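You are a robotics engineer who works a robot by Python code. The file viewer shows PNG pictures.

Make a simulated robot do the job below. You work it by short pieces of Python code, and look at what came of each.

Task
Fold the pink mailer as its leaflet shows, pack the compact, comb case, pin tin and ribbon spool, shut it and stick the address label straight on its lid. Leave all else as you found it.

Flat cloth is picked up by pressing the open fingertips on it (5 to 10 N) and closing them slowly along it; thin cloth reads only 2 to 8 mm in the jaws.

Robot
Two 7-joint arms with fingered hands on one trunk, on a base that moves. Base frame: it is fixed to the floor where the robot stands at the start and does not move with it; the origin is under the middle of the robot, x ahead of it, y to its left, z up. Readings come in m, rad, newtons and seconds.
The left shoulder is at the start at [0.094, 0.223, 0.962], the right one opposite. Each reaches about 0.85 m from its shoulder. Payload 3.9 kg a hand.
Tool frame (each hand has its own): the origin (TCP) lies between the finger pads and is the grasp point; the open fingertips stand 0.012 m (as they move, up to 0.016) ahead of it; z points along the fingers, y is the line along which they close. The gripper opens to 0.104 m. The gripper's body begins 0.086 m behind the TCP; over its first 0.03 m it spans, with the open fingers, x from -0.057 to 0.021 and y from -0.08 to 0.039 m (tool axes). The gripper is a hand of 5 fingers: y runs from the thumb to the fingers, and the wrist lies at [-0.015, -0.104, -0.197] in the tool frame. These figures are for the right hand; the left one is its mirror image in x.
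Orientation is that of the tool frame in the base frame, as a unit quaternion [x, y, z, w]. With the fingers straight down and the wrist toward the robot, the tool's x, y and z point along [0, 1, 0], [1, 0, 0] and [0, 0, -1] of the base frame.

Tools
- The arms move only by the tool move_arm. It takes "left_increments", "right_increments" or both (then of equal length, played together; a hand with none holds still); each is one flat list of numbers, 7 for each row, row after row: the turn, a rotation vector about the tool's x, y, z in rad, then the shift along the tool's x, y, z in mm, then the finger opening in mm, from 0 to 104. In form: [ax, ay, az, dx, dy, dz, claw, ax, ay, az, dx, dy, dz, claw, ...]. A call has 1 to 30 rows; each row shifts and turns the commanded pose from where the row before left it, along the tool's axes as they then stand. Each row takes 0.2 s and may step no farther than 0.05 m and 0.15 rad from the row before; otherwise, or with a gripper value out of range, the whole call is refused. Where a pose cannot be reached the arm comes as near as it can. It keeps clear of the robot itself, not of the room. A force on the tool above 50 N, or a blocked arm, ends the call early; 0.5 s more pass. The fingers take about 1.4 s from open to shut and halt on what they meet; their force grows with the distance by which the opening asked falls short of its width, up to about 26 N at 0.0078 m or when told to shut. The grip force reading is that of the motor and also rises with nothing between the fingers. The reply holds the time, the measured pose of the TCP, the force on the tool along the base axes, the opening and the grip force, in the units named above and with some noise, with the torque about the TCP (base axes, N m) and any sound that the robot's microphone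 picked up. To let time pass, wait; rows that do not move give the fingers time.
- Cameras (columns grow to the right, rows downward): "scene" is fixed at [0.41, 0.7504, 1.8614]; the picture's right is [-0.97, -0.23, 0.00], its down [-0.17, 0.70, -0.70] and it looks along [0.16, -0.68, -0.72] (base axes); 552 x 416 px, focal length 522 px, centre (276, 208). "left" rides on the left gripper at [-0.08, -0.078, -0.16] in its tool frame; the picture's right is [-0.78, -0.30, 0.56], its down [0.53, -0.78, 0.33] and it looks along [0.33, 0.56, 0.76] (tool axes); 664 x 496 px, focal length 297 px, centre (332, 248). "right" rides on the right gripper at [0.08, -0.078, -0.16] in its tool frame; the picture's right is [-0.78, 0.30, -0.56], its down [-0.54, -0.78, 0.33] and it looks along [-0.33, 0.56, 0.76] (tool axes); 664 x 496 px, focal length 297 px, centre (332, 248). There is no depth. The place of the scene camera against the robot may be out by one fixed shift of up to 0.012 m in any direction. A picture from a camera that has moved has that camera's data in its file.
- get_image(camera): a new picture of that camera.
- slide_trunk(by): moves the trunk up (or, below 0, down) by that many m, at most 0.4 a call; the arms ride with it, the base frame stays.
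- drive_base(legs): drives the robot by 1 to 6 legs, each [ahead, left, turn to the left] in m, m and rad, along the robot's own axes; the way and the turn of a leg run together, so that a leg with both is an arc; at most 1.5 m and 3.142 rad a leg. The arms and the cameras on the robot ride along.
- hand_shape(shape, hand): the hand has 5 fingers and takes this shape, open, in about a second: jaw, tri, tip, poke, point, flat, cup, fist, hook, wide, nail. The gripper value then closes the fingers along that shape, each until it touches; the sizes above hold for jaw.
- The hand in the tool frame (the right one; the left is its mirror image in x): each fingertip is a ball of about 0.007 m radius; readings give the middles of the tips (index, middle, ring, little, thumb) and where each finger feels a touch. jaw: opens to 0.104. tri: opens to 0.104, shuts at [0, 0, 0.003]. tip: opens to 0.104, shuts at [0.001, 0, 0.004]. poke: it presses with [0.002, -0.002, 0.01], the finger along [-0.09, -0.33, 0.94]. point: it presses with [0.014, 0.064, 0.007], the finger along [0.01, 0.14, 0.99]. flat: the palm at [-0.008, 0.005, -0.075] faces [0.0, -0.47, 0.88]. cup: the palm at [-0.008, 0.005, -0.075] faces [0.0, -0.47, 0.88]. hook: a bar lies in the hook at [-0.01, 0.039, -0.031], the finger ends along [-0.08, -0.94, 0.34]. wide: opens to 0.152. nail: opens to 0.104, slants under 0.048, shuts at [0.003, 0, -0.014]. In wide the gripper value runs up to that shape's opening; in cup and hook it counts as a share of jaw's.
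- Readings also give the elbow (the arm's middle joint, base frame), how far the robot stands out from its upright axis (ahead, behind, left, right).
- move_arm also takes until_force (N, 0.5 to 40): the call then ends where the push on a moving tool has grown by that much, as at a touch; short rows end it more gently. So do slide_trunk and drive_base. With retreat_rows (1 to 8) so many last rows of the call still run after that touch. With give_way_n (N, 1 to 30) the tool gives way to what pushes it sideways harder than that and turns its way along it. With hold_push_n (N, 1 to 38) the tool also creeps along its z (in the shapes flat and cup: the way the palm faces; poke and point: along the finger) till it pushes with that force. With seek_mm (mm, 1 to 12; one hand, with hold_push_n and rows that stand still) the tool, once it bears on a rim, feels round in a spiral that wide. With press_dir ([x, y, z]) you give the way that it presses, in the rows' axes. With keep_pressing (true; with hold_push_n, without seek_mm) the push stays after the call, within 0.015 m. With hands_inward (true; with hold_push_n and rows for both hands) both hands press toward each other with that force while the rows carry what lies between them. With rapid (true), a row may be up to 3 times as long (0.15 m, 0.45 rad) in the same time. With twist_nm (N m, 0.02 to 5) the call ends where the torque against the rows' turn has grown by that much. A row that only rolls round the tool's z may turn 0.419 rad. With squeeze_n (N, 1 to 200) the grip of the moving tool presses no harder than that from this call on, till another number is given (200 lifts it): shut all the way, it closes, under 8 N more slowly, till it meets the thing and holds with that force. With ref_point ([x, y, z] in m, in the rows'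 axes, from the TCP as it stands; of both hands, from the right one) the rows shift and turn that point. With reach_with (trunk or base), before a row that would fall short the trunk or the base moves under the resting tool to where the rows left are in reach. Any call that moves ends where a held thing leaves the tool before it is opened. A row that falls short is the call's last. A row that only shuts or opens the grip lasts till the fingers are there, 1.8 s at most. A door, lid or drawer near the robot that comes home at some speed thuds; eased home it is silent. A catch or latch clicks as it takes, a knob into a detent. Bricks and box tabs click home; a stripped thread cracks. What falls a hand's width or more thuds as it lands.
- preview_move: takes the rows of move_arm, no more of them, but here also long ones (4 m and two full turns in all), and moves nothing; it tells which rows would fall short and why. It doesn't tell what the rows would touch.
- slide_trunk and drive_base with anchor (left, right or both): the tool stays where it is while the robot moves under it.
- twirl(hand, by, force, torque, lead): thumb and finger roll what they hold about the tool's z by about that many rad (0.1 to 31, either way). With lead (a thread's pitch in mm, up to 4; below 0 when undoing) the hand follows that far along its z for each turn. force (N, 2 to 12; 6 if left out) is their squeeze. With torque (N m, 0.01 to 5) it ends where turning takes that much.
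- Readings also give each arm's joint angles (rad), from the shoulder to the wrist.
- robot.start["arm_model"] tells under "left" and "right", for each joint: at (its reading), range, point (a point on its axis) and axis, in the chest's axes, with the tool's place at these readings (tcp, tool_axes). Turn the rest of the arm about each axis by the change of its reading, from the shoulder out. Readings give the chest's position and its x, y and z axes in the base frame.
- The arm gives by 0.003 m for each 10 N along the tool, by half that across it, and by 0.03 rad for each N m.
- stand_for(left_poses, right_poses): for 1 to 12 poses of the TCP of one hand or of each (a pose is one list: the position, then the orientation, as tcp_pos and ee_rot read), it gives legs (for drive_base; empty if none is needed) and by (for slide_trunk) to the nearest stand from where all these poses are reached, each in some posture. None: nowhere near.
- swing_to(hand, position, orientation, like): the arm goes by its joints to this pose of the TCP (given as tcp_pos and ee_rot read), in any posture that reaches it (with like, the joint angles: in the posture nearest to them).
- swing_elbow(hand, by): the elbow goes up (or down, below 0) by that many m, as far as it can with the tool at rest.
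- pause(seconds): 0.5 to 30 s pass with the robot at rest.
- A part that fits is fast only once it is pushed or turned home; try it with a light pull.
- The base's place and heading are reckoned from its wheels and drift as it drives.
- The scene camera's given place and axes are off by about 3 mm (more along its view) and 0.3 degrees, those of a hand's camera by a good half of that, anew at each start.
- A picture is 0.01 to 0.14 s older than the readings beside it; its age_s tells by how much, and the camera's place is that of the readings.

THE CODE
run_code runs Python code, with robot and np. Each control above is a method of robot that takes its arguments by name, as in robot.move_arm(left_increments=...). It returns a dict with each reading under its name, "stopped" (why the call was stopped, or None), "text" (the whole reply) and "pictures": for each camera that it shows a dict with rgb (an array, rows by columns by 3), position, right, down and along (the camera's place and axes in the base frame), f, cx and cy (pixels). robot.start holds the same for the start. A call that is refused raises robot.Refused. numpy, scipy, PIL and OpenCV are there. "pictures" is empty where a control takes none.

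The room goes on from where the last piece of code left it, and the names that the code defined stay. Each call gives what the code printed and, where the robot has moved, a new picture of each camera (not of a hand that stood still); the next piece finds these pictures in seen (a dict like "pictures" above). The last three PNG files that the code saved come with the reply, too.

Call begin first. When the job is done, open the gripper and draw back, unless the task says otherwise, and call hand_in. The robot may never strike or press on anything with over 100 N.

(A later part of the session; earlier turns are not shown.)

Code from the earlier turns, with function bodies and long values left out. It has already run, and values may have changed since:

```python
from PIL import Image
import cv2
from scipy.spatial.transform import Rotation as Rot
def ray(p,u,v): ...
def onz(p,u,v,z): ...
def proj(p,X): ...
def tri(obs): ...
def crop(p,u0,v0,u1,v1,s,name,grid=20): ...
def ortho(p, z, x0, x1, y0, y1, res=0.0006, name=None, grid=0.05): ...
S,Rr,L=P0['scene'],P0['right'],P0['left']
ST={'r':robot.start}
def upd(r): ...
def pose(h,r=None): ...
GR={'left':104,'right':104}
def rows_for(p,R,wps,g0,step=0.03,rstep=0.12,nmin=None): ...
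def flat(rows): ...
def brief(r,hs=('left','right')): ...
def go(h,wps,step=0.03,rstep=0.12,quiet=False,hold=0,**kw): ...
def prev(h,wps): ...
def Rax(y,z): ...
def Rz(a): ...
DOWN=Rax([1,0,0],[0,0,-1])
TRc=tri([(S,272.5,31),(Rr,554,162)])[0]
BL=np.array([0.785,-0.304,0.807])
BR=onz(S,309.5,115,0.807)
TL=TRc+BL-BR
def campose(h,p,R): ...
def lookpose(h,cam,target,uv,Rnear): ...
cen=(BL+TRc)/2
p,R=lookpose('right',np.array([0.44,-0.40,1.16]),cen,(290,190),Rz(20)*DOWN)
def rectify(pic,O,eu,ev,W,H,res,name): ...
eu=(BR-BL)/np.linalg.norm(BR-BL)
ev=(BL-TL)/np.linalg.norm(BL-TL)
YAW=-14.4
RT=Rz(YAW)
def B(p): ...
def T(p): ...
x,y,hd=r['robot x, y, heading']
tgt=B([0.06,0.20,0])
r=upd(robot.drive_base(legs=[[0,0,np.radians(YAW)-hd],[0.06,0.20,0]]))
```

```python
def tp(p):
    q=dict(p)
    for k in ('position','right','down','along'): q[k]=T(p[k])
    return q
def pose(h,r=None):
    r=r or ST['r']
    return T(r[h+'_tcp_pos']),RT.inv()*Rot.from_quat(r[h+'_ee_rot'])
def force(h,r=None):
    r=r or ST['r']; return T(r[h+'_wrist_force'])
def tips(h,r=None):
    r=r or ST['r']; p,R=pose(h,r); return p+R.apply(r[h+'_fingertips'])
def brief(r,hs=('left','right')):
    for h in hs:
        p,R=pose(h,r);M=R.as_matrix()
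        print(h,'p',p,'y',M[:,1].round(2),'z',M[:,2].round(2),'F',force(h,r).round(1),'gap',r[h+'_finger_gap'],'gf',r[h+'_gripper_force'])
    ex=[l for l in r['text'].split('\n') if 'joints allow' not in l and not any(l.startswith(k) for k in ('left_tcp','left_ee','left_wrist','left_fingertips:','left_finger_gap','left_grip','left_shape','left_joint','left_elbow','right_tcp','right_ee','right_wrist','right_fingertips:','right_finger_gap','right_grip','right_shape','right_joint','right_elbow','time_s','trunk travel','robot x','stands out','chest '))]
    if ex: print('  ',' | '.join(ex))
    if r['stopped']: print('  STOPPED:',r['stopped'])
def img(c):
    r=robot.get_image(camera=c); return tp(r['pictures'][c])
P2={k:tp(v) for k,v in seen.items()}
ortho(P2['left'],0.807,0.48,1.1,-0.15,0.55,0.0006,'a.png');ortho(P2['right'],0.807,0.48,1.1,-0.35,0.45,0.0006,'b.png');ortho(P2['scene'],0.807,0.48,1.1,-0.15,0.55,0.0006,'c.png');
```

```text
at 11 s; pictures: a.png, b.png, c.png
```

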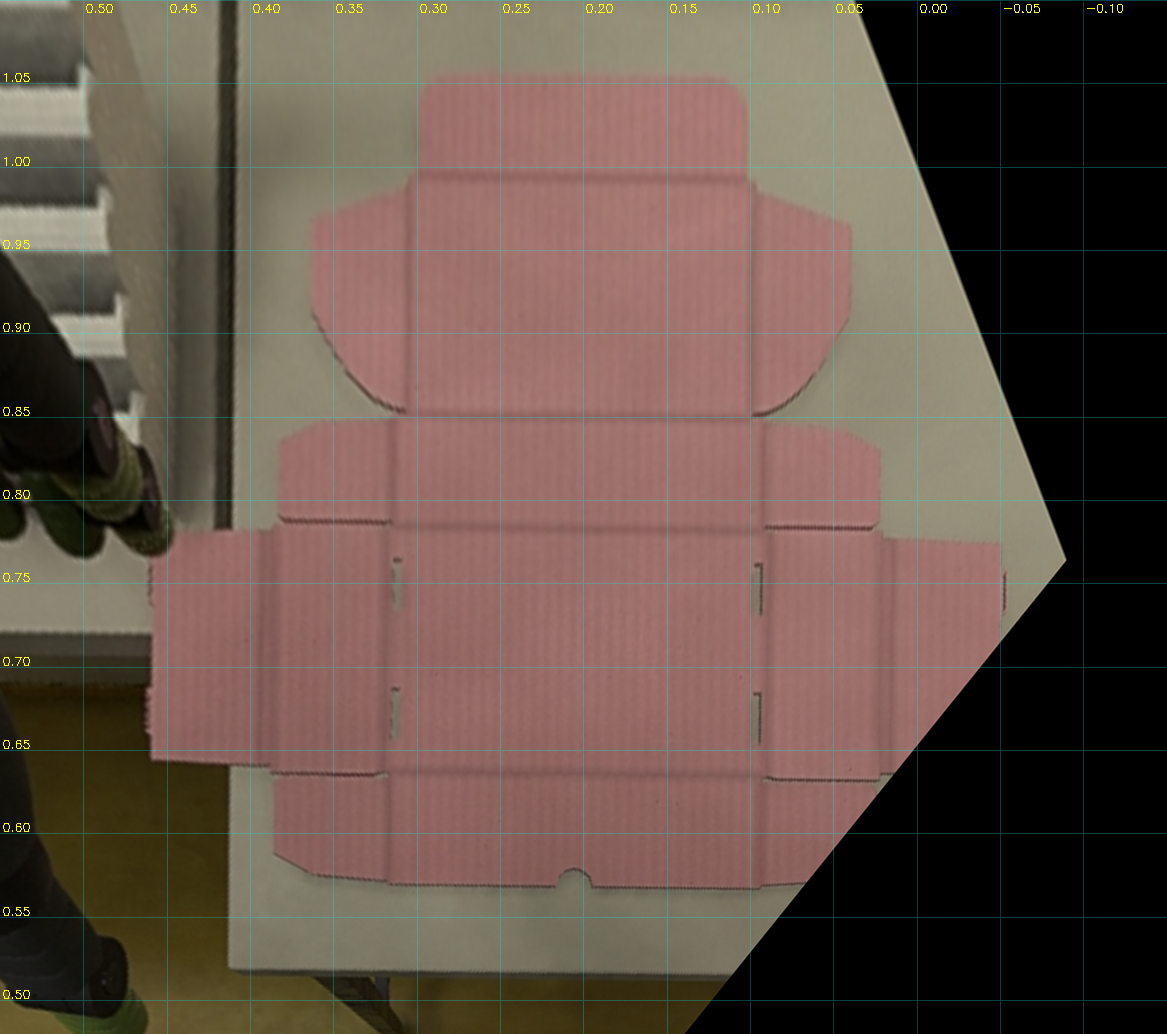

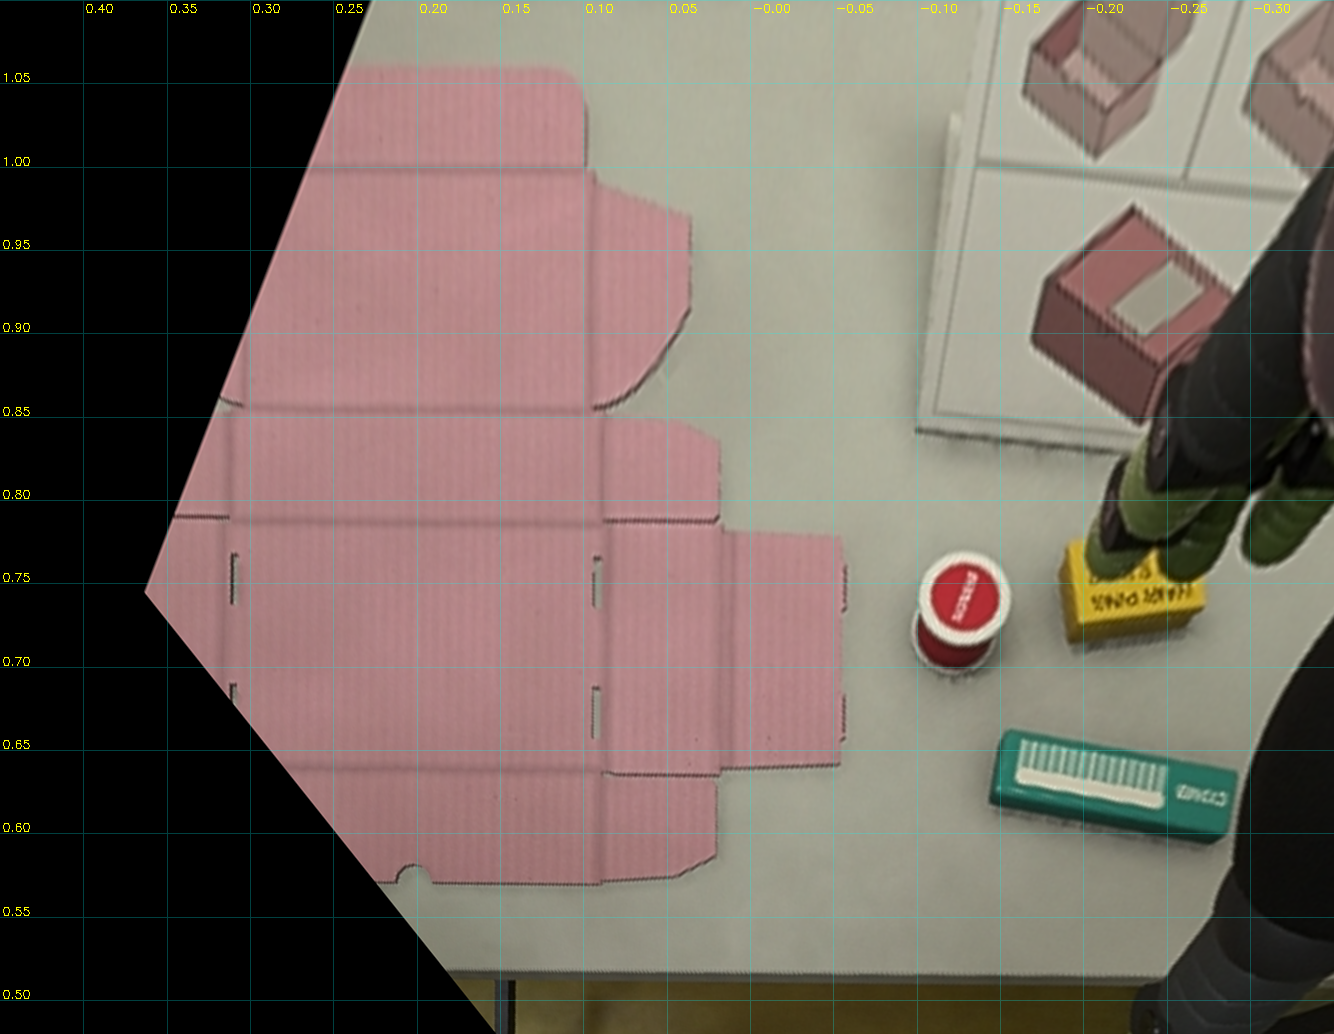

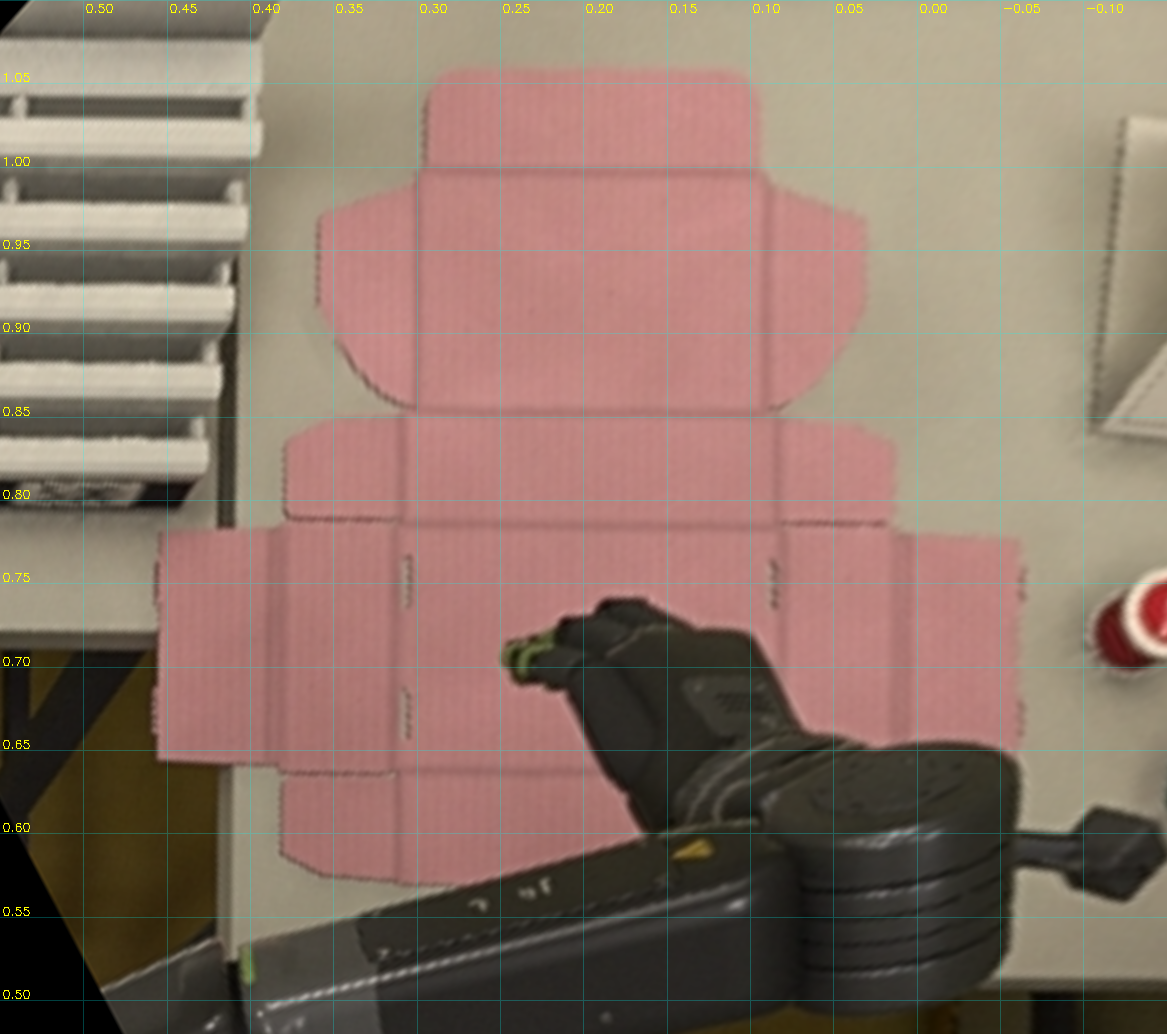

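```python
AM=robot.start['arm_model']
def fk(h,q,r=None,full=False):
    r=r or ST['r'];m=AM[h]
    Rm=np.eye(3);t=np.zeros(3);pts=[];axs=[]
    for i in range(7):
        a=np.array(m['axis'][i]);a=a/np.linalg.norm(a);p=np.array(m['point'][i])
        pts.append(Rm@p+t);axs.append(Rm@a)
        Ri=Rot.from_rotvec(a*(q[i]-m['at'][i])).as_matrix()
        t=Rm@(p-Ri@p)+t;Rm=Rm@Ri
    C=RT.inv().as_matrix()@np.array(r['chest axes']).T;c=T(r['chest position'])
    p=C@(Rm@np.array(m['tcp'])+t)+c;R=C@Rm@np.array(m['tool_axes']).T
    if full: return p,R,np.array(pts)@C.T+c,np.array(axs)@C.T
    return p,Rot.from_matrix(R)
for h in ('left','right'):
    o=fk(h,ST['r'][h+'_joint angles'],full=True);print(o[0],pose(h)[0]);print(o[2])
SH={}
ims=[]
for s in ['point','poke','flat','nail','hook','fist']:
    r=upd(robot.hand_shape(shape=s,hand='left'));SH[s]=r['left_fingertips'];print(s,r['left_fingertips'],r['left_finger_gap'])
    a=img('left')['rgb'];b=img('scene')['rgb']
    ims.append(np.hstack([a[120:496,0:500],cv2.resize(b[190:340,170:370],(500,376),interpolation=cv2.INTER_CUBIC)]))
Image.fromarray(np.vstack(ims[:3])).save('a.png');Image.fromarray(np.vstack(ims[3:])).save('b.png')
```

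```text
[0.5177 0.3569 1.061 ] [0.5189 0.3544 1.0589]
[[0.1547 0.3508 0.9621]
 [0.1551 0.4203 0.962 ]
 [0.2125 0.4882 1.004 ]
 [0.3538 0.6326 1.1142]
 [0.382  0.555  1.1686]
 [0.4134 0.3727 1.2582]
 [0.4464 0.3725 1.2143]]
[ 0.4782 -0.0996  1.0821] [ 0.4792 -0.1023  1.0792]
[[ 0.1529  0.0437  0.9625]
 [ 0.1524 -0.0258  0.9627]
 [ 0.1381 -0.0973  1.0286]
 [ 0.1211 -0.2582  1.1922]
 [ 0.2037 -0.2202  1.2308]
 [ 0.3732 -0.1144  1.2791]
 [ 0.4065 -0.1145  1.2352]]
point [[-0.0144, 0.0675, -0.0018], [0.0103, -0.007, -0.0547], [0.024, -0.0104, -0.0592], [0.0357, -0.0105, -0.0612], [-0.0184, 0.033, -0.0267]] 0.0001
poke [[-0.0017, 0.0067, 0.0052], [0.0082, -0.0031, -0.0421], [0.0256, -0.0065, -0.052], [0.0388, -0.0087, -0.0543], [-0.011, 0.0012, -0.0384]] 0.0001
flat [[-0.0107, 0.0942, -0.0204], [0.0096, 0.0994, -0.0137], [0.032, 0.0892, -0.0166], [0.0558, 0.0683, -0.0289], [-0.0437, 0.0549, -0.0468]] 0.0001
nail [[-0.0002, 0.0586, 0.0028], [0.0092, -0.003, -0.0445], [0.0248, -0.0062, -0.0511], [0.0382, -0.0081, -0.0559], [-0.0074, -0.0526, 0.0038]] 0.0937
hook [[-0.009, 0.0344, -0.0159], [0.0099, 0.0379, -0.0086], [0.0272, 0.0331, -0.0134], [0.048, 0.0254, -0.0264], [-0.049, 0.0494, -0.0426]] 0.04
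fist [[-0.0048, -0.006, -0.0536], [0.0094, -0.0072, -0.0522], [0.0254, -0.01, -0.0596], [0.0376, -0.0101, -0.0621], [-0.0211, 0.0203, -0.0194]] 0.0001
at 20 s; pictures: scene, left, a.png, b.png
```

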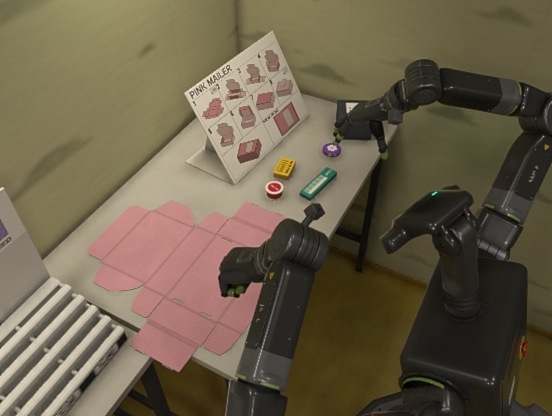

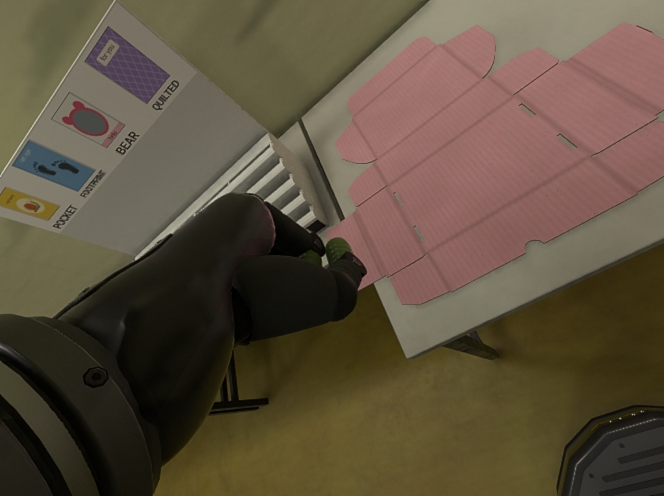

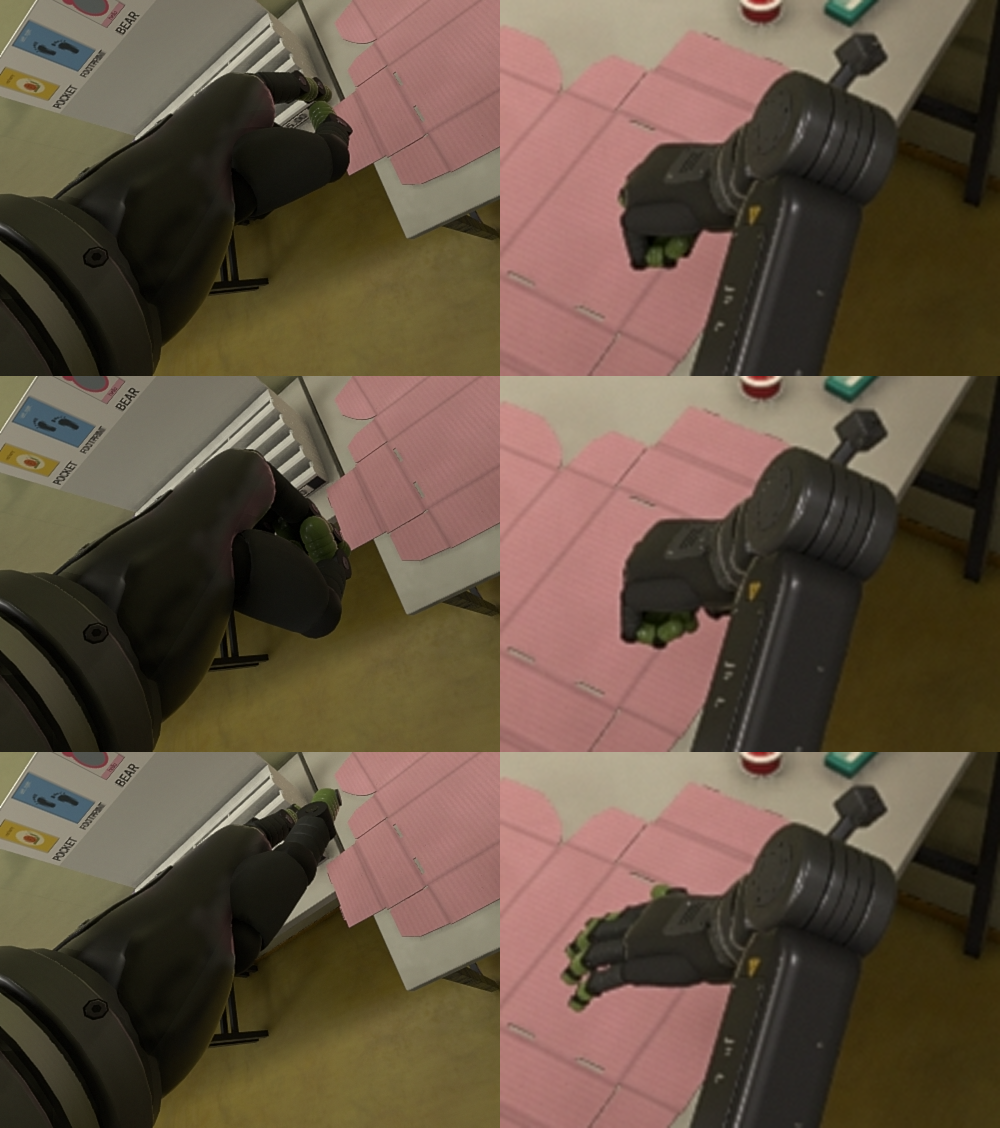

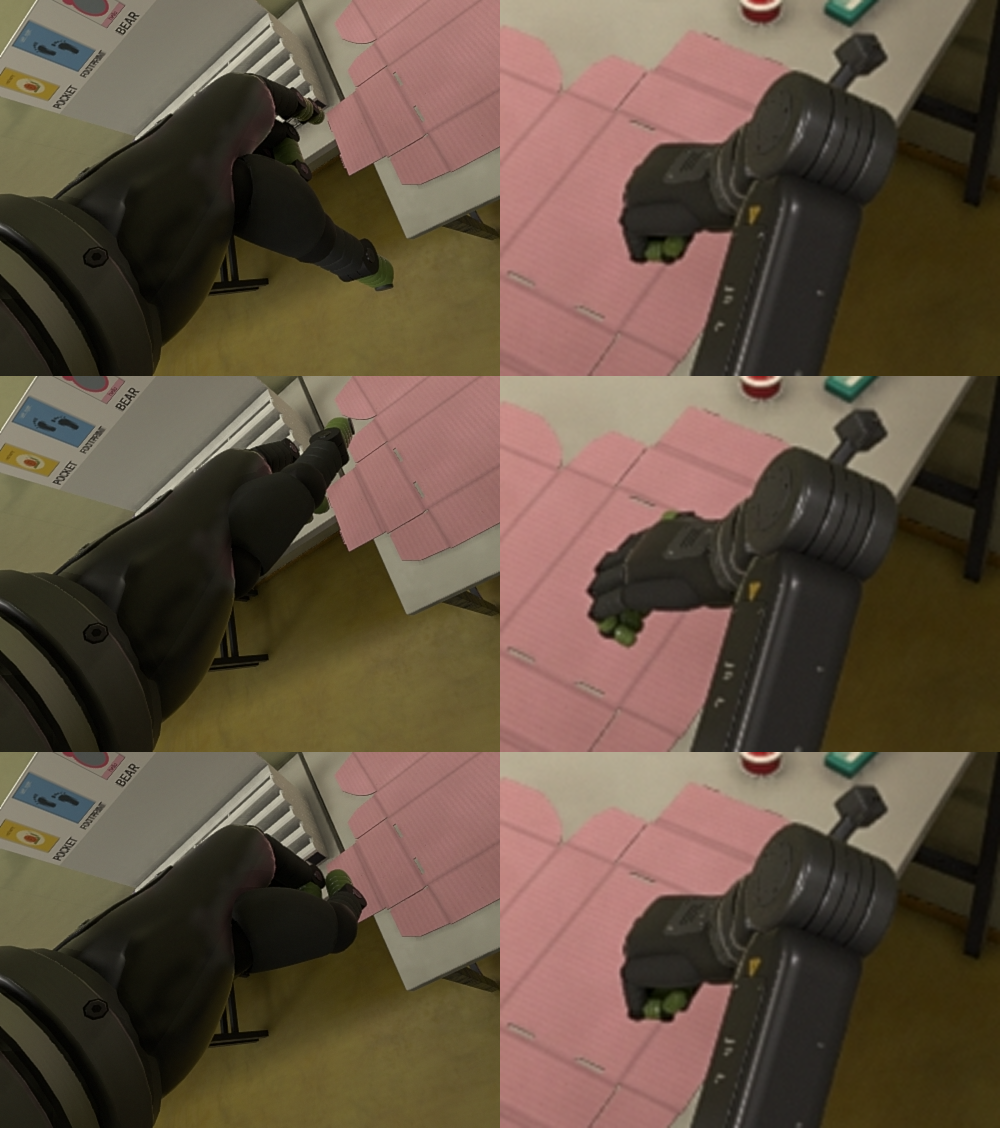

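```python
def ik(h,p,R,q0,it=60,r=None):
    rng=np.array(AM[h]['range']);q=np.array(q0,float);Rt=R.as_matrix()
    for k in range(it):
        pp,RR,pts,axs=fk(h,q,r,full=True)
        e=np.r_[p-pp,0.3*Rot.from_matrix(Rt@RR.T).as_rotvec()]
        if np.linalg.norm(e)<3e-4: break
        J=np.vstack([np.cross(axs,pp-pts).T,0.3*axs.T])
        w=np.ones(7)
        for _ in range(2):
            Jw=J*w;dq=w*(Jw.T@np.linalg.solve(Jw@Jw.T+1e-4*np.eye(6),e))
            w=np.where(((q<=rng[:,0]+0.03)&(dq<0))|((q>=rng[:,1]-0.03)&(dq>0)),0.0,w)
        dq*=min(1,0.3/max(1e-9,np.abs(dq).max()));q=np.clip(q+dq,rng[:,0]+0.02,rng[:,1]-0.02)
    return q,np.linalg.norm(e)
pl,Rl=pose('left')
p,R=lookpose('right',np.array([0.47,0.04,1.13]),pl+[-0.01,0,0.04],(230,170),Rz(60)*DOWN)
print(p,R.as_matrix());prev('right',[(p,R)]);
```

```text
[0.5705 0.1907 1.0573] [[-0.9485  0.3167 -0.0003]
 [ 0.2144  0.6429  0.7353]
 [ 0.233   0.6974 -0.6777]]
every row is in reach
right fingertips at the last pose, as now bent (base frame): [[0.623, 0.078, 1.097], [0.639, 0.072, 1.093], [0.653, 0.062, 1.092], [0.661, 0.041, 1.1], [0.574, 0.011, 1.015]]
at 20 s; pictures: scene
```

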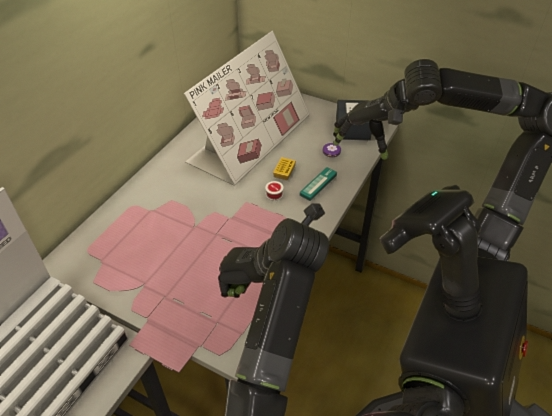

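```python
r=go('right',[(p,R)])
def side(pic,h,x=0.0,res=0.0004):
    p,R=pose(h)
    ys=np.arange(0.13,-0.12,-res);zs=np.arange(-0.16,0.04,res);Y,Z=np.meshgrid(ys,zs)
    X=p+np.stack([np.full_like(Y,x),Y,Z],-1)@R.as_matrix().T
    uv=proj(pic,X).astype(np.float32)
    im=cv2.remap(pic['rgb'],uv[...,0],uv[...,1],cv2.INTER_CUBIC)
    im=(255*(im/255.)**0.6).astype(np.uint8)
    for y in np.arange(-0.1,0.13,0.02):
        c=int((0.13-y)/res);im[:,c]=im[:,c]*0.7+np.array([0,70,70]);cv2.putText(im,'%d'%round(y*1000),(c+2,12),0,.4,(255,255,0),1)
    for z in np.arange(-0.14,0.04,0.02):
        c=int((z+0.16)/res);im[c]=im[c]*0.7+np.array([0,70,70]);cv2.putText(im,'%d'%round(z*1000),(2,c-2),0,.4,(255,255,0),1)
    cv2.putText(im,ST['r'][h+'_shape']+' %.0f'%(ST['r'][h+'_finger_gap']*1000),(40,40),0,.7,(255,255,255),2)
    return im
def grip(h,g,n=1,**kw):
    r=upd(robot.move_arm(**{h+'_increments':[0,0,0,0,0,0,g]*n},**kw));GR[h]=g;return r
ims=[]
for s,gs in [('point',[None]),('poke',[None]),('nail',[None,40,0]),('jaw',[None,40,0]),('tip',[40,0]),('flat',[None]),('hook',[None])]:
    r=upd(robot.hand_shape(shape=s,hand='left'))
    for g in gs:
        if g is not None: r=grip('left',g)
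        print(s,g,r['left_fingertips'])
        ims.append(side(img('right'),'left',-0.008))
for k,n in enumerate('abc'):
    Image.fromarray(np.vstack([np.hstack(ims[4*k:4*k+2]),np.hstack(ims[4*k+2:4*k+4])])).save(n+'.png')
```

```text
right p [0.5709 0.1905 1.06  ] y [0.32 0.64 0.7 ] z [ 0.    0.74 -0.68] F [-0.6  0.3  0. ] gap 0.1038 gf 0.0
point None [[-0.0142, 0.0648, -0.0011], [0.0104, -0.0081, -0.0524], [0.025, -0.011, -0.0547], [0.0379, -0.0108, -0.062], [-0.0196, 0.0334, -0.0266]]
poke None [[-0.0006, 0.0056, 0.0036], [0.0095, -0.004, -0.0409], [0.0245, -0.006, -0.0516], [0.0379, -0.0079, -0.0564], [-0.0126, 0.0006, -0.039]]
nail None [[0.0, 0.0564, 0.0027], [0.0089, -0.004, -0.0464], [0.0246, -0.0069, -0.056], [0.0371, -0.0094, -0.0629], [-0.0004, -0.0574, 0.0017]]
nail 40 [[-0.0035, 0.0166, -0.0166], [0.0088, -0.0032, -0.0498], [0.0249, -0.0069, -0.0579], [0.0362, -0.0088, -0.064], [-0.0022, -0.0181, -0.0162]]
nail 0 [[-0.0032, 0.0043, -0.0129], [0.0088, -0.0029, -0.0474], [0.0249, -0.0075, -0.0552], [0.0373, -0.0075, -0.0628], [-0.0022, -0.0068, -0.0142]]
jaw None [[-0.0046, 0.0522, 0.0051], [0.0102, 0.0568, 0.0038], [0.028, 0.0508, 0.002], [0.0435, 0.0486, -0.014], [-0.0007, -0.055, 0.0032]]
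jaw 40 [[-0.0055, 0.0276, 0.0047], [0.0103, 0.0267, 0.0039], [0.0267, 0.0281, -0.0003], [0.0423, 0.0303, -0.0123], [0.0007, -0.028, 0.0031]]
jaw 0 [[-0.006, 0.0043, 0.0045], [0.0105, 0.0019, 0.0042], [0.027, 0.0039, 0.0], [0.0419, 0.0061, -0.0117], [0.0003, -0.0057, 0.0029]]
tip 40 [[-0.0005, 0.0273, 0.0038], [0.0081, -0.0039, -0.046], [0.0253, -0.0072, -0.0549], [0.0364, -0.0077, -0.0622], [0.0, -0.0282, 0.0021]]
tip 0 [[-0.0023, 0.0046, 0.0037], [0.009, -0.0044, -0.0506], [0.0254, -0.0071, -0.0567], [0.0361, -0.0077, -0.0635], [0.0006, -0.0028, 0.0025]]
flat None [[-0.0106, 0.0925, -0.0203], [0.0109, 0.0986, -0.0127], [0.033, 0.0914, -0.0169], [0.0541, 0.0648, -0.0264], [-0.0439, 0.0543, -0.0449]]
hook None [[-0.008, 0.0345, -0.0158], [0.0097, 0.0405, -0.0084], [0.0288, 0.0348, -0.0157], [0.0474, 0.0253, -0.0267], [-0.048, 0.0501, -0.0421]]
at 44 s; pictures: scene, right, left, a.png, b.png, c.png
```

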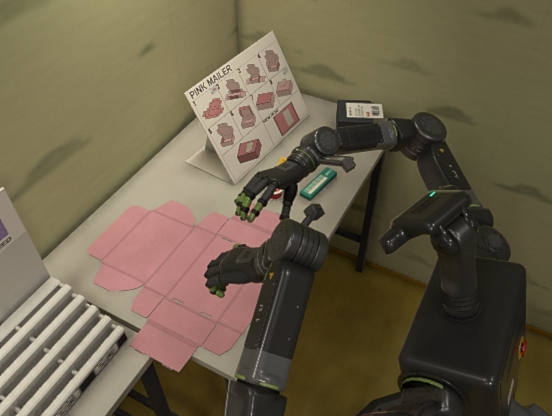

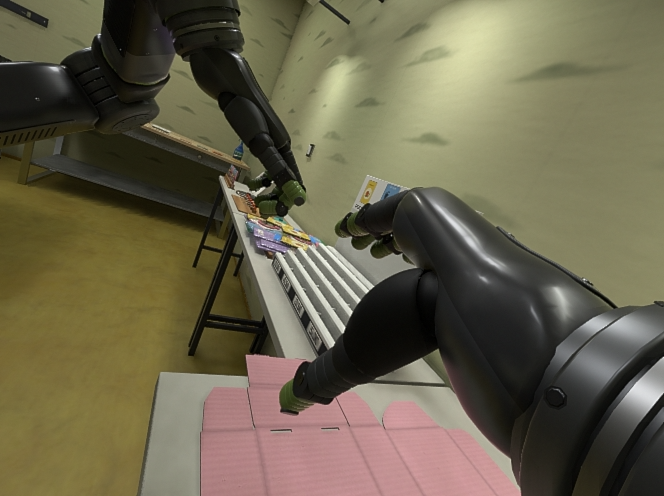

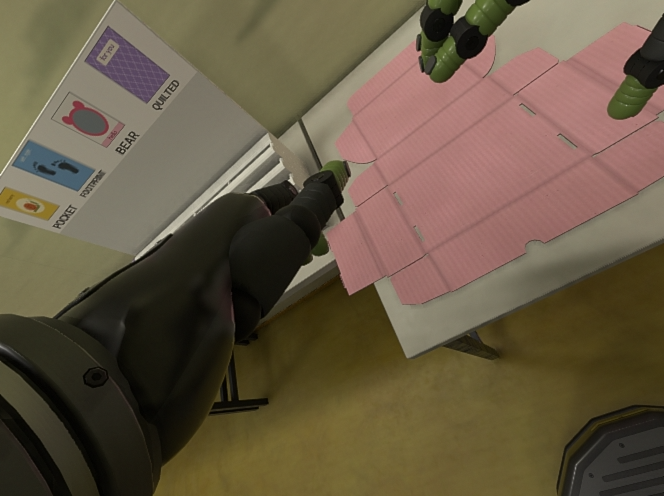

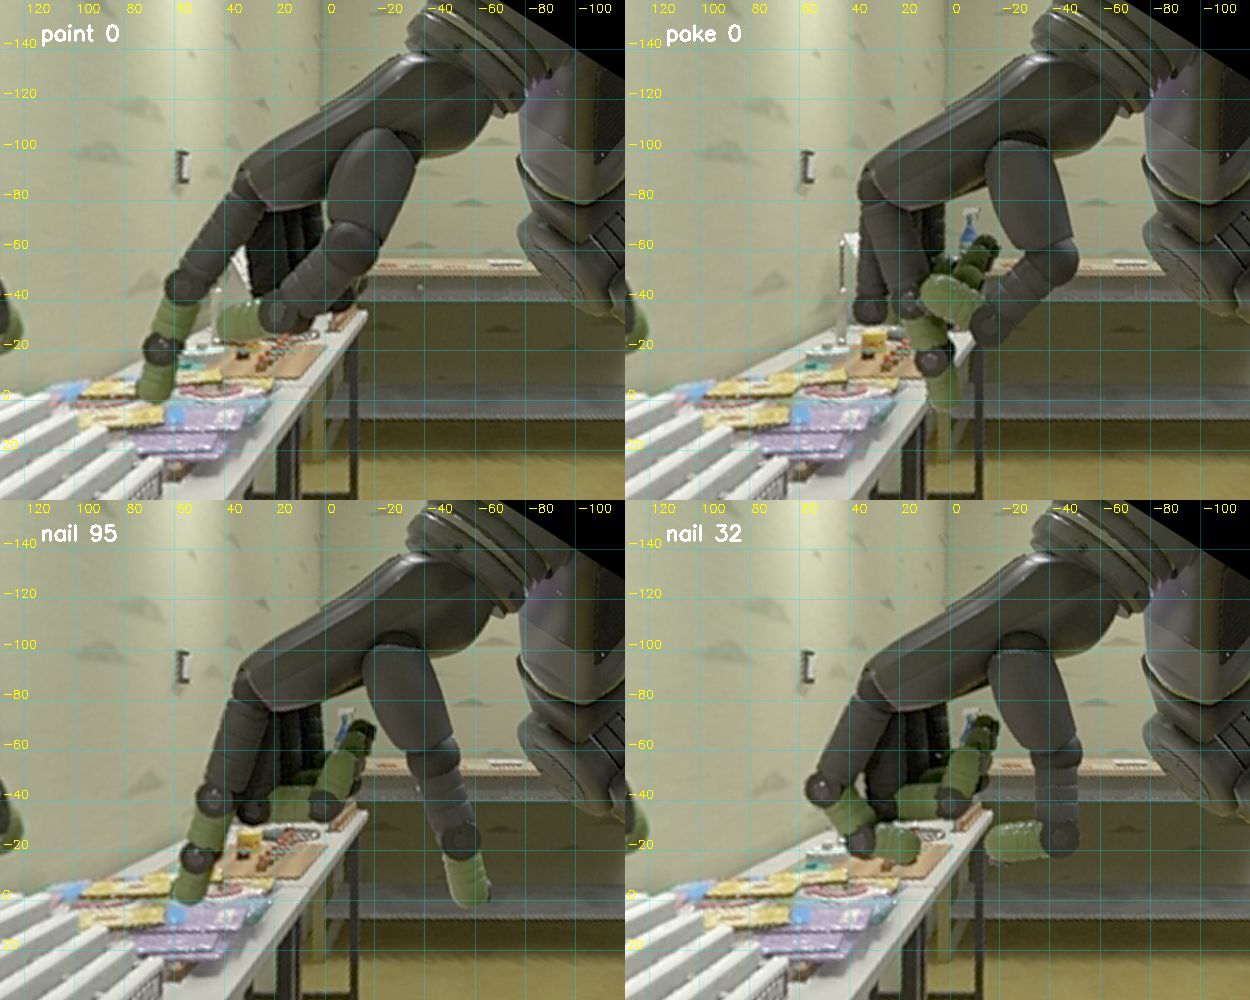

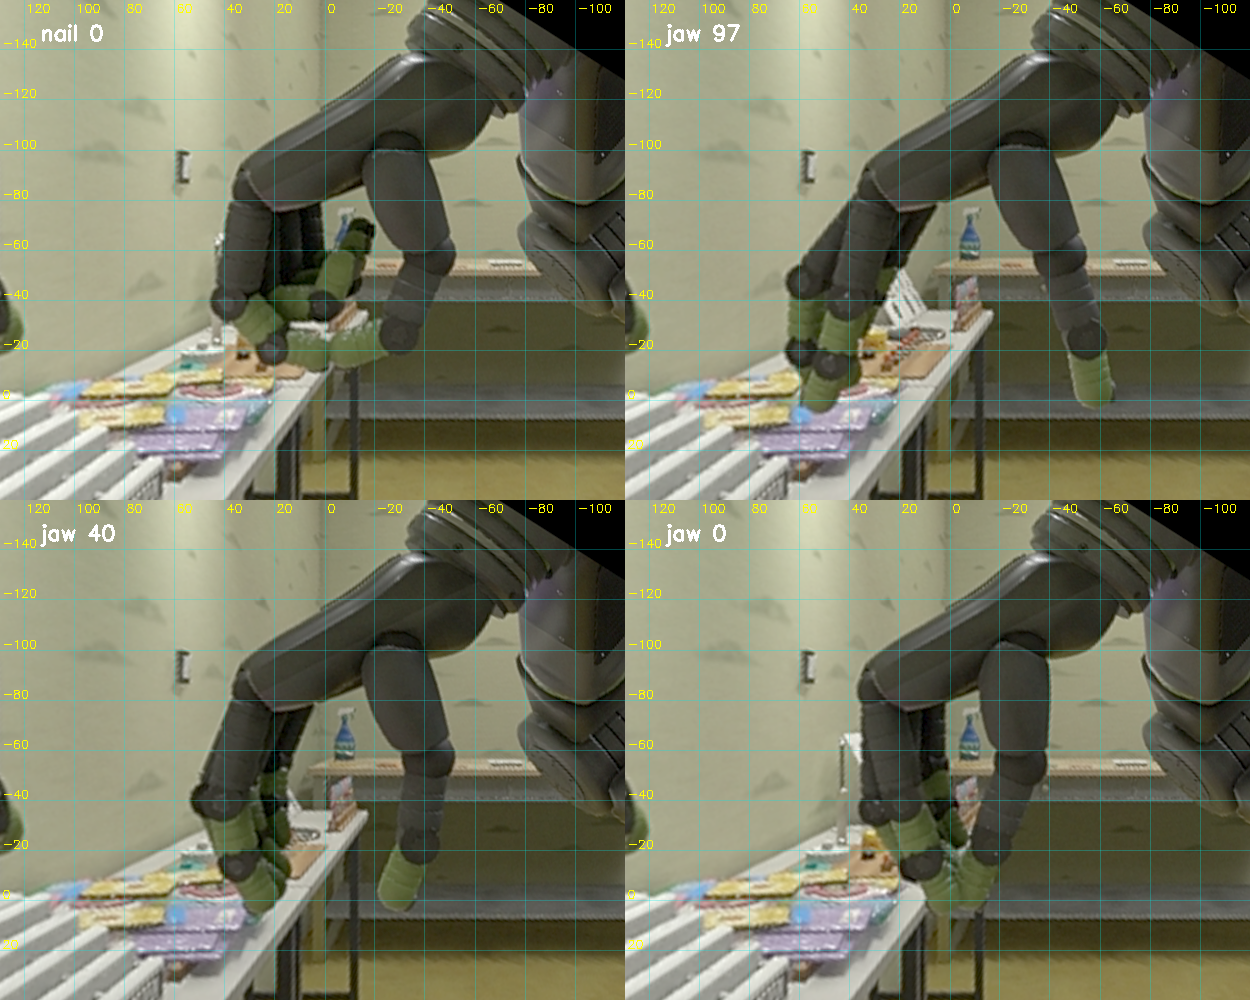

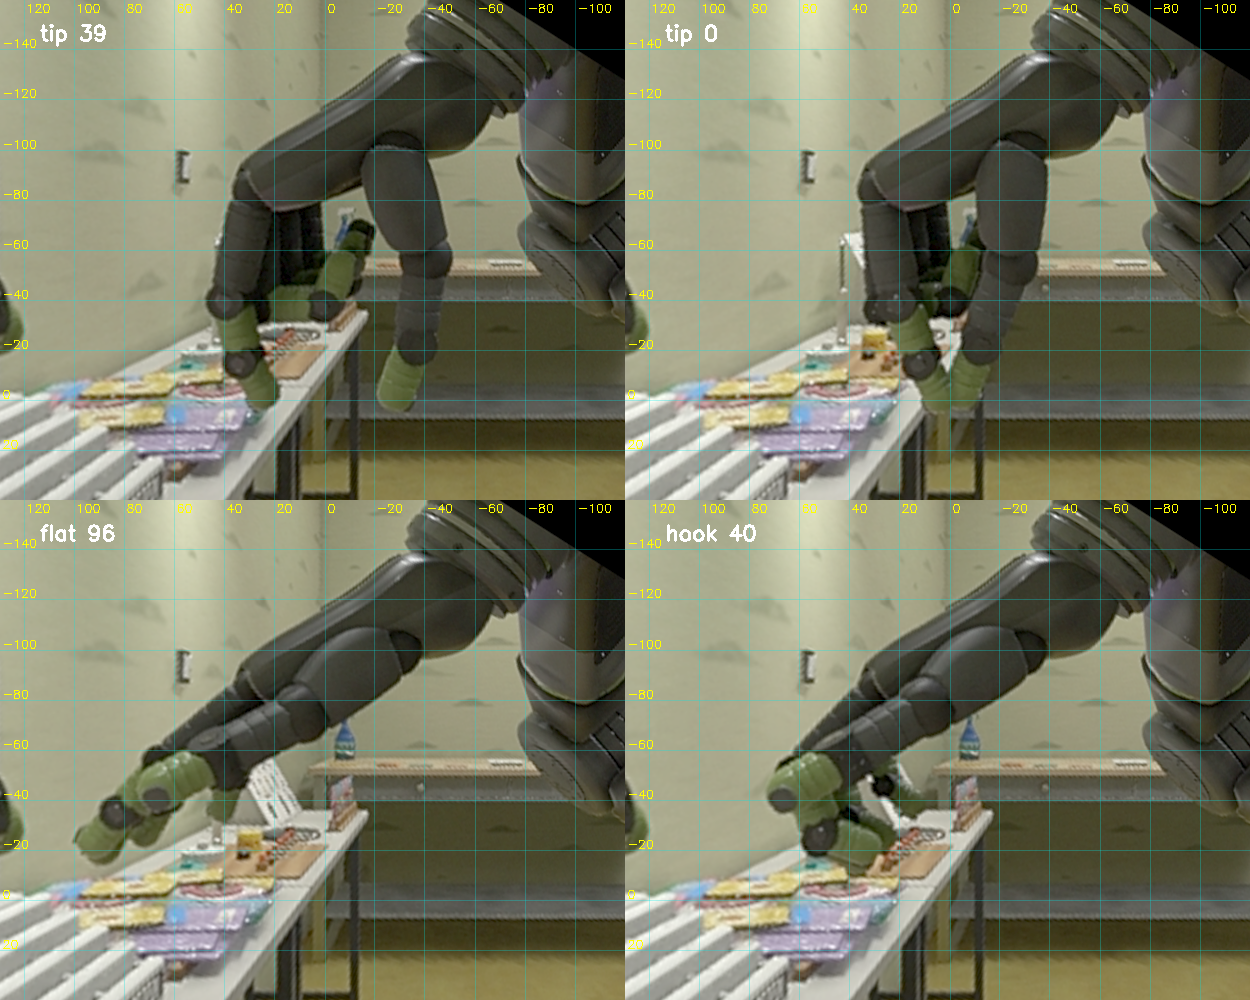

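```python
r=go('right',[([0.50,-0.02,1.03],Rz(30)*DOWN)])
r=upd(robot.hand_shape(shape='jaw',hand='left'));GR['left']=104
r=go('left',[([0.56,0.38,0.97],Rz(-30)*DOWN)])
r=go('right',[([0.52,0.0,0.97],Rz(30)*DOWN)])
r=upd(robot.slide_trunk(by=0.16));brief(r)
print(r['text'])
```

```text
right p [ 0.5017 -0.0209  1.0283] y [0.86 0.5  0.  ] z [ 0.  0. -1.] F [-0.3 -0.6  0.3] gap 0.1038 gf 0.0
left p [0.5592 0.3802 0.9715] y [ 0.87 -0.49 -0.  ] z [-0. -0. -1.] F [-0.1  0.5 -0.7] gap 0.0973 gf 0.0
right p [0.5198 0.0011 0.9701] y [ 0.87  0.5  -0.01] z [-0. -0. -1.] F [-0.4  0.3  0.6] gap 0.1038 gf 0.1
left p [0.5612 0.3802 1.1308] y [ 0.87 -0.5  -0.  ] z [-0.  0. -1.] F [ 0.1 -0.1  0.2] gap 0.0973 gf 0.1
right p [ 0.5206 -0.0006  1.1295] y [ 0.87  0.5  -0.  ] z [-0. -0. -1.] F [0.  0.3 0.4] gap 0.1038 gf 0.1
time_s: 52.9
left_tcp_pos: [0.6381, 0.2287, 1.1308]
left_ee_rot: [0.921, 0.39, -0.001, -0.001]
left_wrist_force: [0.1, -0.1, 0.2]
left_wrist_torque: [-0.01, -0.02, 0.04]
left_finger_gap: 0.0973
left_gripper_force: 0.1
left_shape: jaw
left_fingertips: [[-0.0059, 0.0574, 0.0034], [0.0109, 0.0592, 0.004], [0.0279, 0.0586, 0.0009], [0.0435, 0.0564, -0.0191], [0.0004, -0.0587, 0.0018]]
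left_joint angles: [1.574, 0.784, -0.869, 1.775, 1.386, -1.641, 0.391]
left_elbow: [0.4822, 0.534, 1.1451]
right_tcp_pos: [0.5041, -0.1301, 1.1295]
right_ee_rot: [0.606, 0.796, -0.001, -0.002]
right_wrist_force: [0.1, 0.3, 0.4]
right_wrist_torque: [0.0, -0.01, 0.04]
right_finger_gap: 0.1038
right_gripper_force: 0.1
right_shape: jaw
right_fingertips: [[0.0063, 0.0581, 0.003], [-0.0106, 0.0589, 0.0045], [-0.0278, 0.0588, -0.0009], [-0.0433, 0.0572, -0.0187], [-0.0003, -0.0588, 0.0025]]
right_joint angles: [-0.398, 2.328, 0.73, 1.909, 2.065, -0.84, 0.291]
right_elbow: [0.1331, -0.2974, 1.3497]
trunk travel left (down, up): [-0.26, 0.131]
robot x, y, heading: [0.1073, 0.1766, -0.252]
stands out: [0.58, 0.388, 0.524, 0.532]
chest position: [0.0974, 0.1779, 1.1463]
chest axes: [[0.9651, -0.254, -0.0636], [0.2545, 0.9671, 0.0001], [0.0615, -0.0163, 0.998]]
at 53 s; pictures: scene, right, left
```

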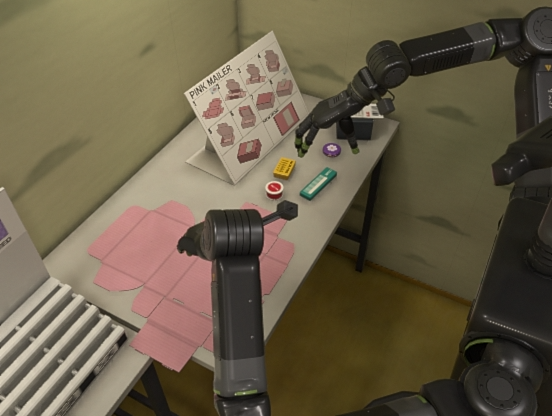

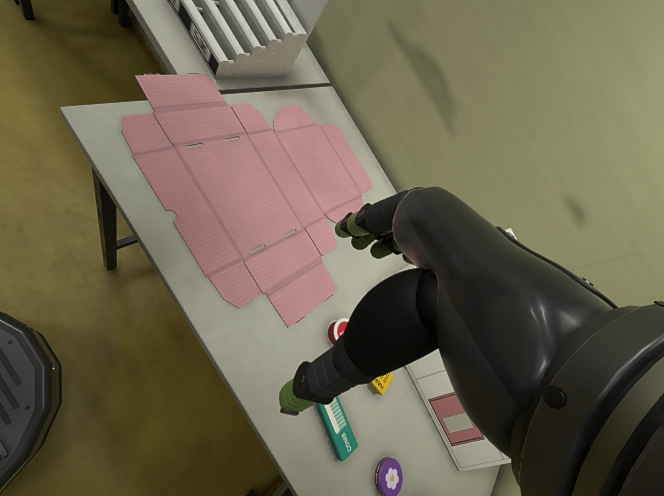

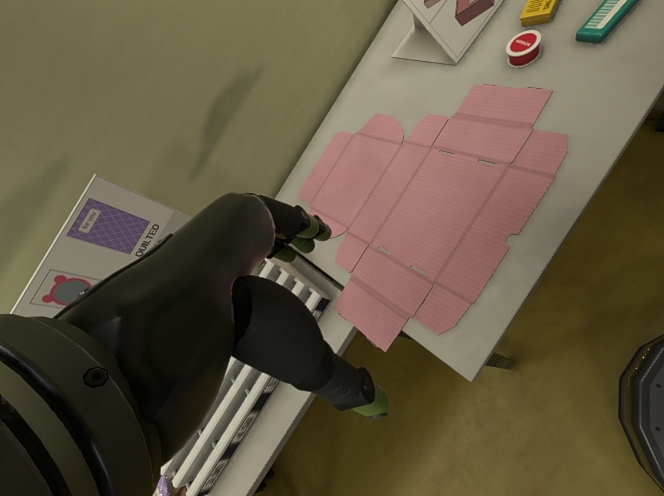

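```python
P3={k:tp(v) for k,v in seen.items()}
r=upd(robot.swing_elbow(hand='right',by=-0.25));print(r['right_joint angles'],T(r['right_elbow']))
r=go('left',[([0.70,0.21,0.90],Rz(-70)*DOWN)])
print(r['left_joint angles'],T(r['left_elbow']))
r=go('left',[([0.70,0.21,0.835],None)])
r=go('left',[([0.70,0.21,0.805],None)],step=0.002,until_force=4)
print(tips('left'))
r=upd(robot.pause(seconds=1));brief(r,('left',));print(tips('left'))
```

```text
[-1.124, 2.154, 1.712, 1.909, 1.655, -1.344, 0.456] [ 0.2673 -0.2898  1.217 ]
left p [0.7008 0.2076 0.8988] y [ 0.34 -0.94  0.  ] z [ 0.  0. -1.] F [-0.1  0.9 -0.6] gap 0.0973 gf 0.1
[1.358, 0.141, -1.007, 0.773, 1.429, -1.218, -0.752] [0.4072 0.4437 1.0641]
left p [0.6993 0.2114 0.8345] y [ 0.34 -0.94  0.  ] z [ 0. -0. -1.] F [-0.3 -1.   0.8] gap 0.0973 gf 0.1
left p [0.7004 0.2095 0.8147] y [ 0.34 -0.94  0.01] z [ 0.01 -0.01 -1.  ] F [-1.2 -0.8  1.7] gap 0.0973 gf 0.1
   left_touch: [-, [0.008, 0.0623, 0.013], -, -, -] | stopped in row 14 (left hand): the force on the tool changed by as much as was asked; the commanded pose now lies on the row's line, as far along as the tool got
  STOPPED: stopped in row 14 (left hand): the force on the tool changed by as much as was asked; the commanded pose now lies on the row's line, as far along as the tool got
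[[0.7146 0.1535 0.8119]
 [0.731  0.1576 0.8113]
 [0.7468 0.164  0.8145]
 [0.7605 0.1716 0.8345]
 [0.6806 0.2647 0.8123]]
left p [0.7008 0.2113 0.8132] y [ 0.34 -0.94  0.01] z [ 0.01 -0.01 -1.  ] F [ 1.2 -0.6  1. ] gap 0.1018 gf 0.1
   left_mean force: [-0.4, -0.19, 0.87] | left_touch: [-, [0.008, 0.0617, 0.0111], -, -, -] | right_mean force: [-0.25, 0.13, -0.05]
[[0.715  0.1554 0.8104]
 [0.7315 0.159  0.8104]
 [0.7471 0.1659 0.813 ]
 [0.7609 0.1735 0.833 ]
 [0.681  0.2665 0.8108]]
at 66 s; pictures: scene, left
```

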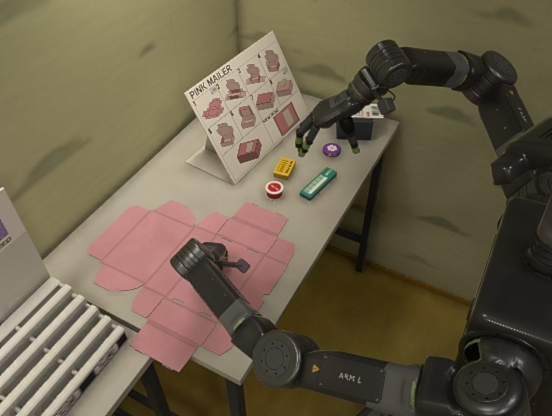

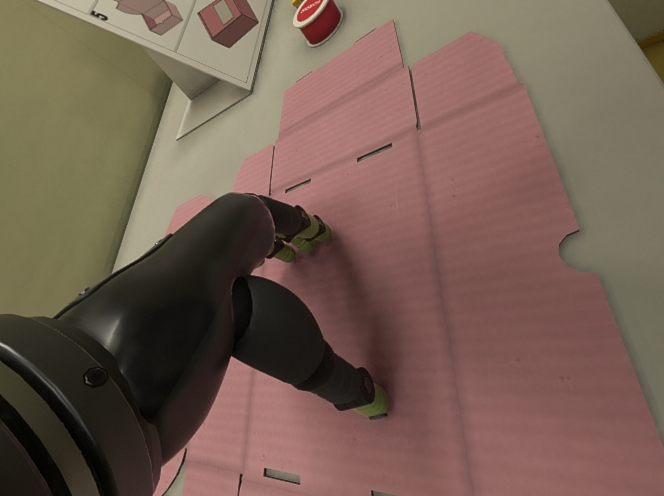

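```python
ZC=0.8035
P4={k:tp(v) for k,v in seen.items()}
ortho(P4['left'],ZC,0.50,0.90,-0.08,0.36,0.0004,'a.png',grid=0.02)
def rel(h,d,n=1,g=None,**kw):
    p,R=pose(h);g=GR[h] if g is None else g
    row=[0,0,0]+list(R.inv().apply(np.array(d,float))*1000/n)+[g]
    r=upd(robot.move_arm(**{h+'_increments':flat([row]*n)},**kw));GR[h]=g;return r
r=rel('left',[0,0,0],5,hold_push_n=7);brief(r,('left',))
r=rel('left',[-0.04,0,0],10,hold_push_n=7);brief(r,('left',))
```

```text
left p [0.7016 0.2094 0.8123] y [ 0.34 -0.94  0.02] z [ 0.01 -0.01 -1.  ] F [-1.2  0.8  6.7] gap 0.1015 gf 0.0
   left_mean force: [-0.09, 0.44, 5.69] | left_touch: [-, [0.0089, 0.0618, 0.0113], -, -, -] | right_mean force: [0.01, -0.17, -0.24]
left p [0.6598 0.2108 0.8147] y [ 0.35 -0.94  0.02] z [ 0.02 -0.02 -1.  ] F [ 2.2 -0.7  7.6] gap 0.1019 gf 0.0
   left_touch: [-, [0.0082, 0.0617, 0.0122], -, -, -]
at 70 s; pictures: scene, left, a.png
```

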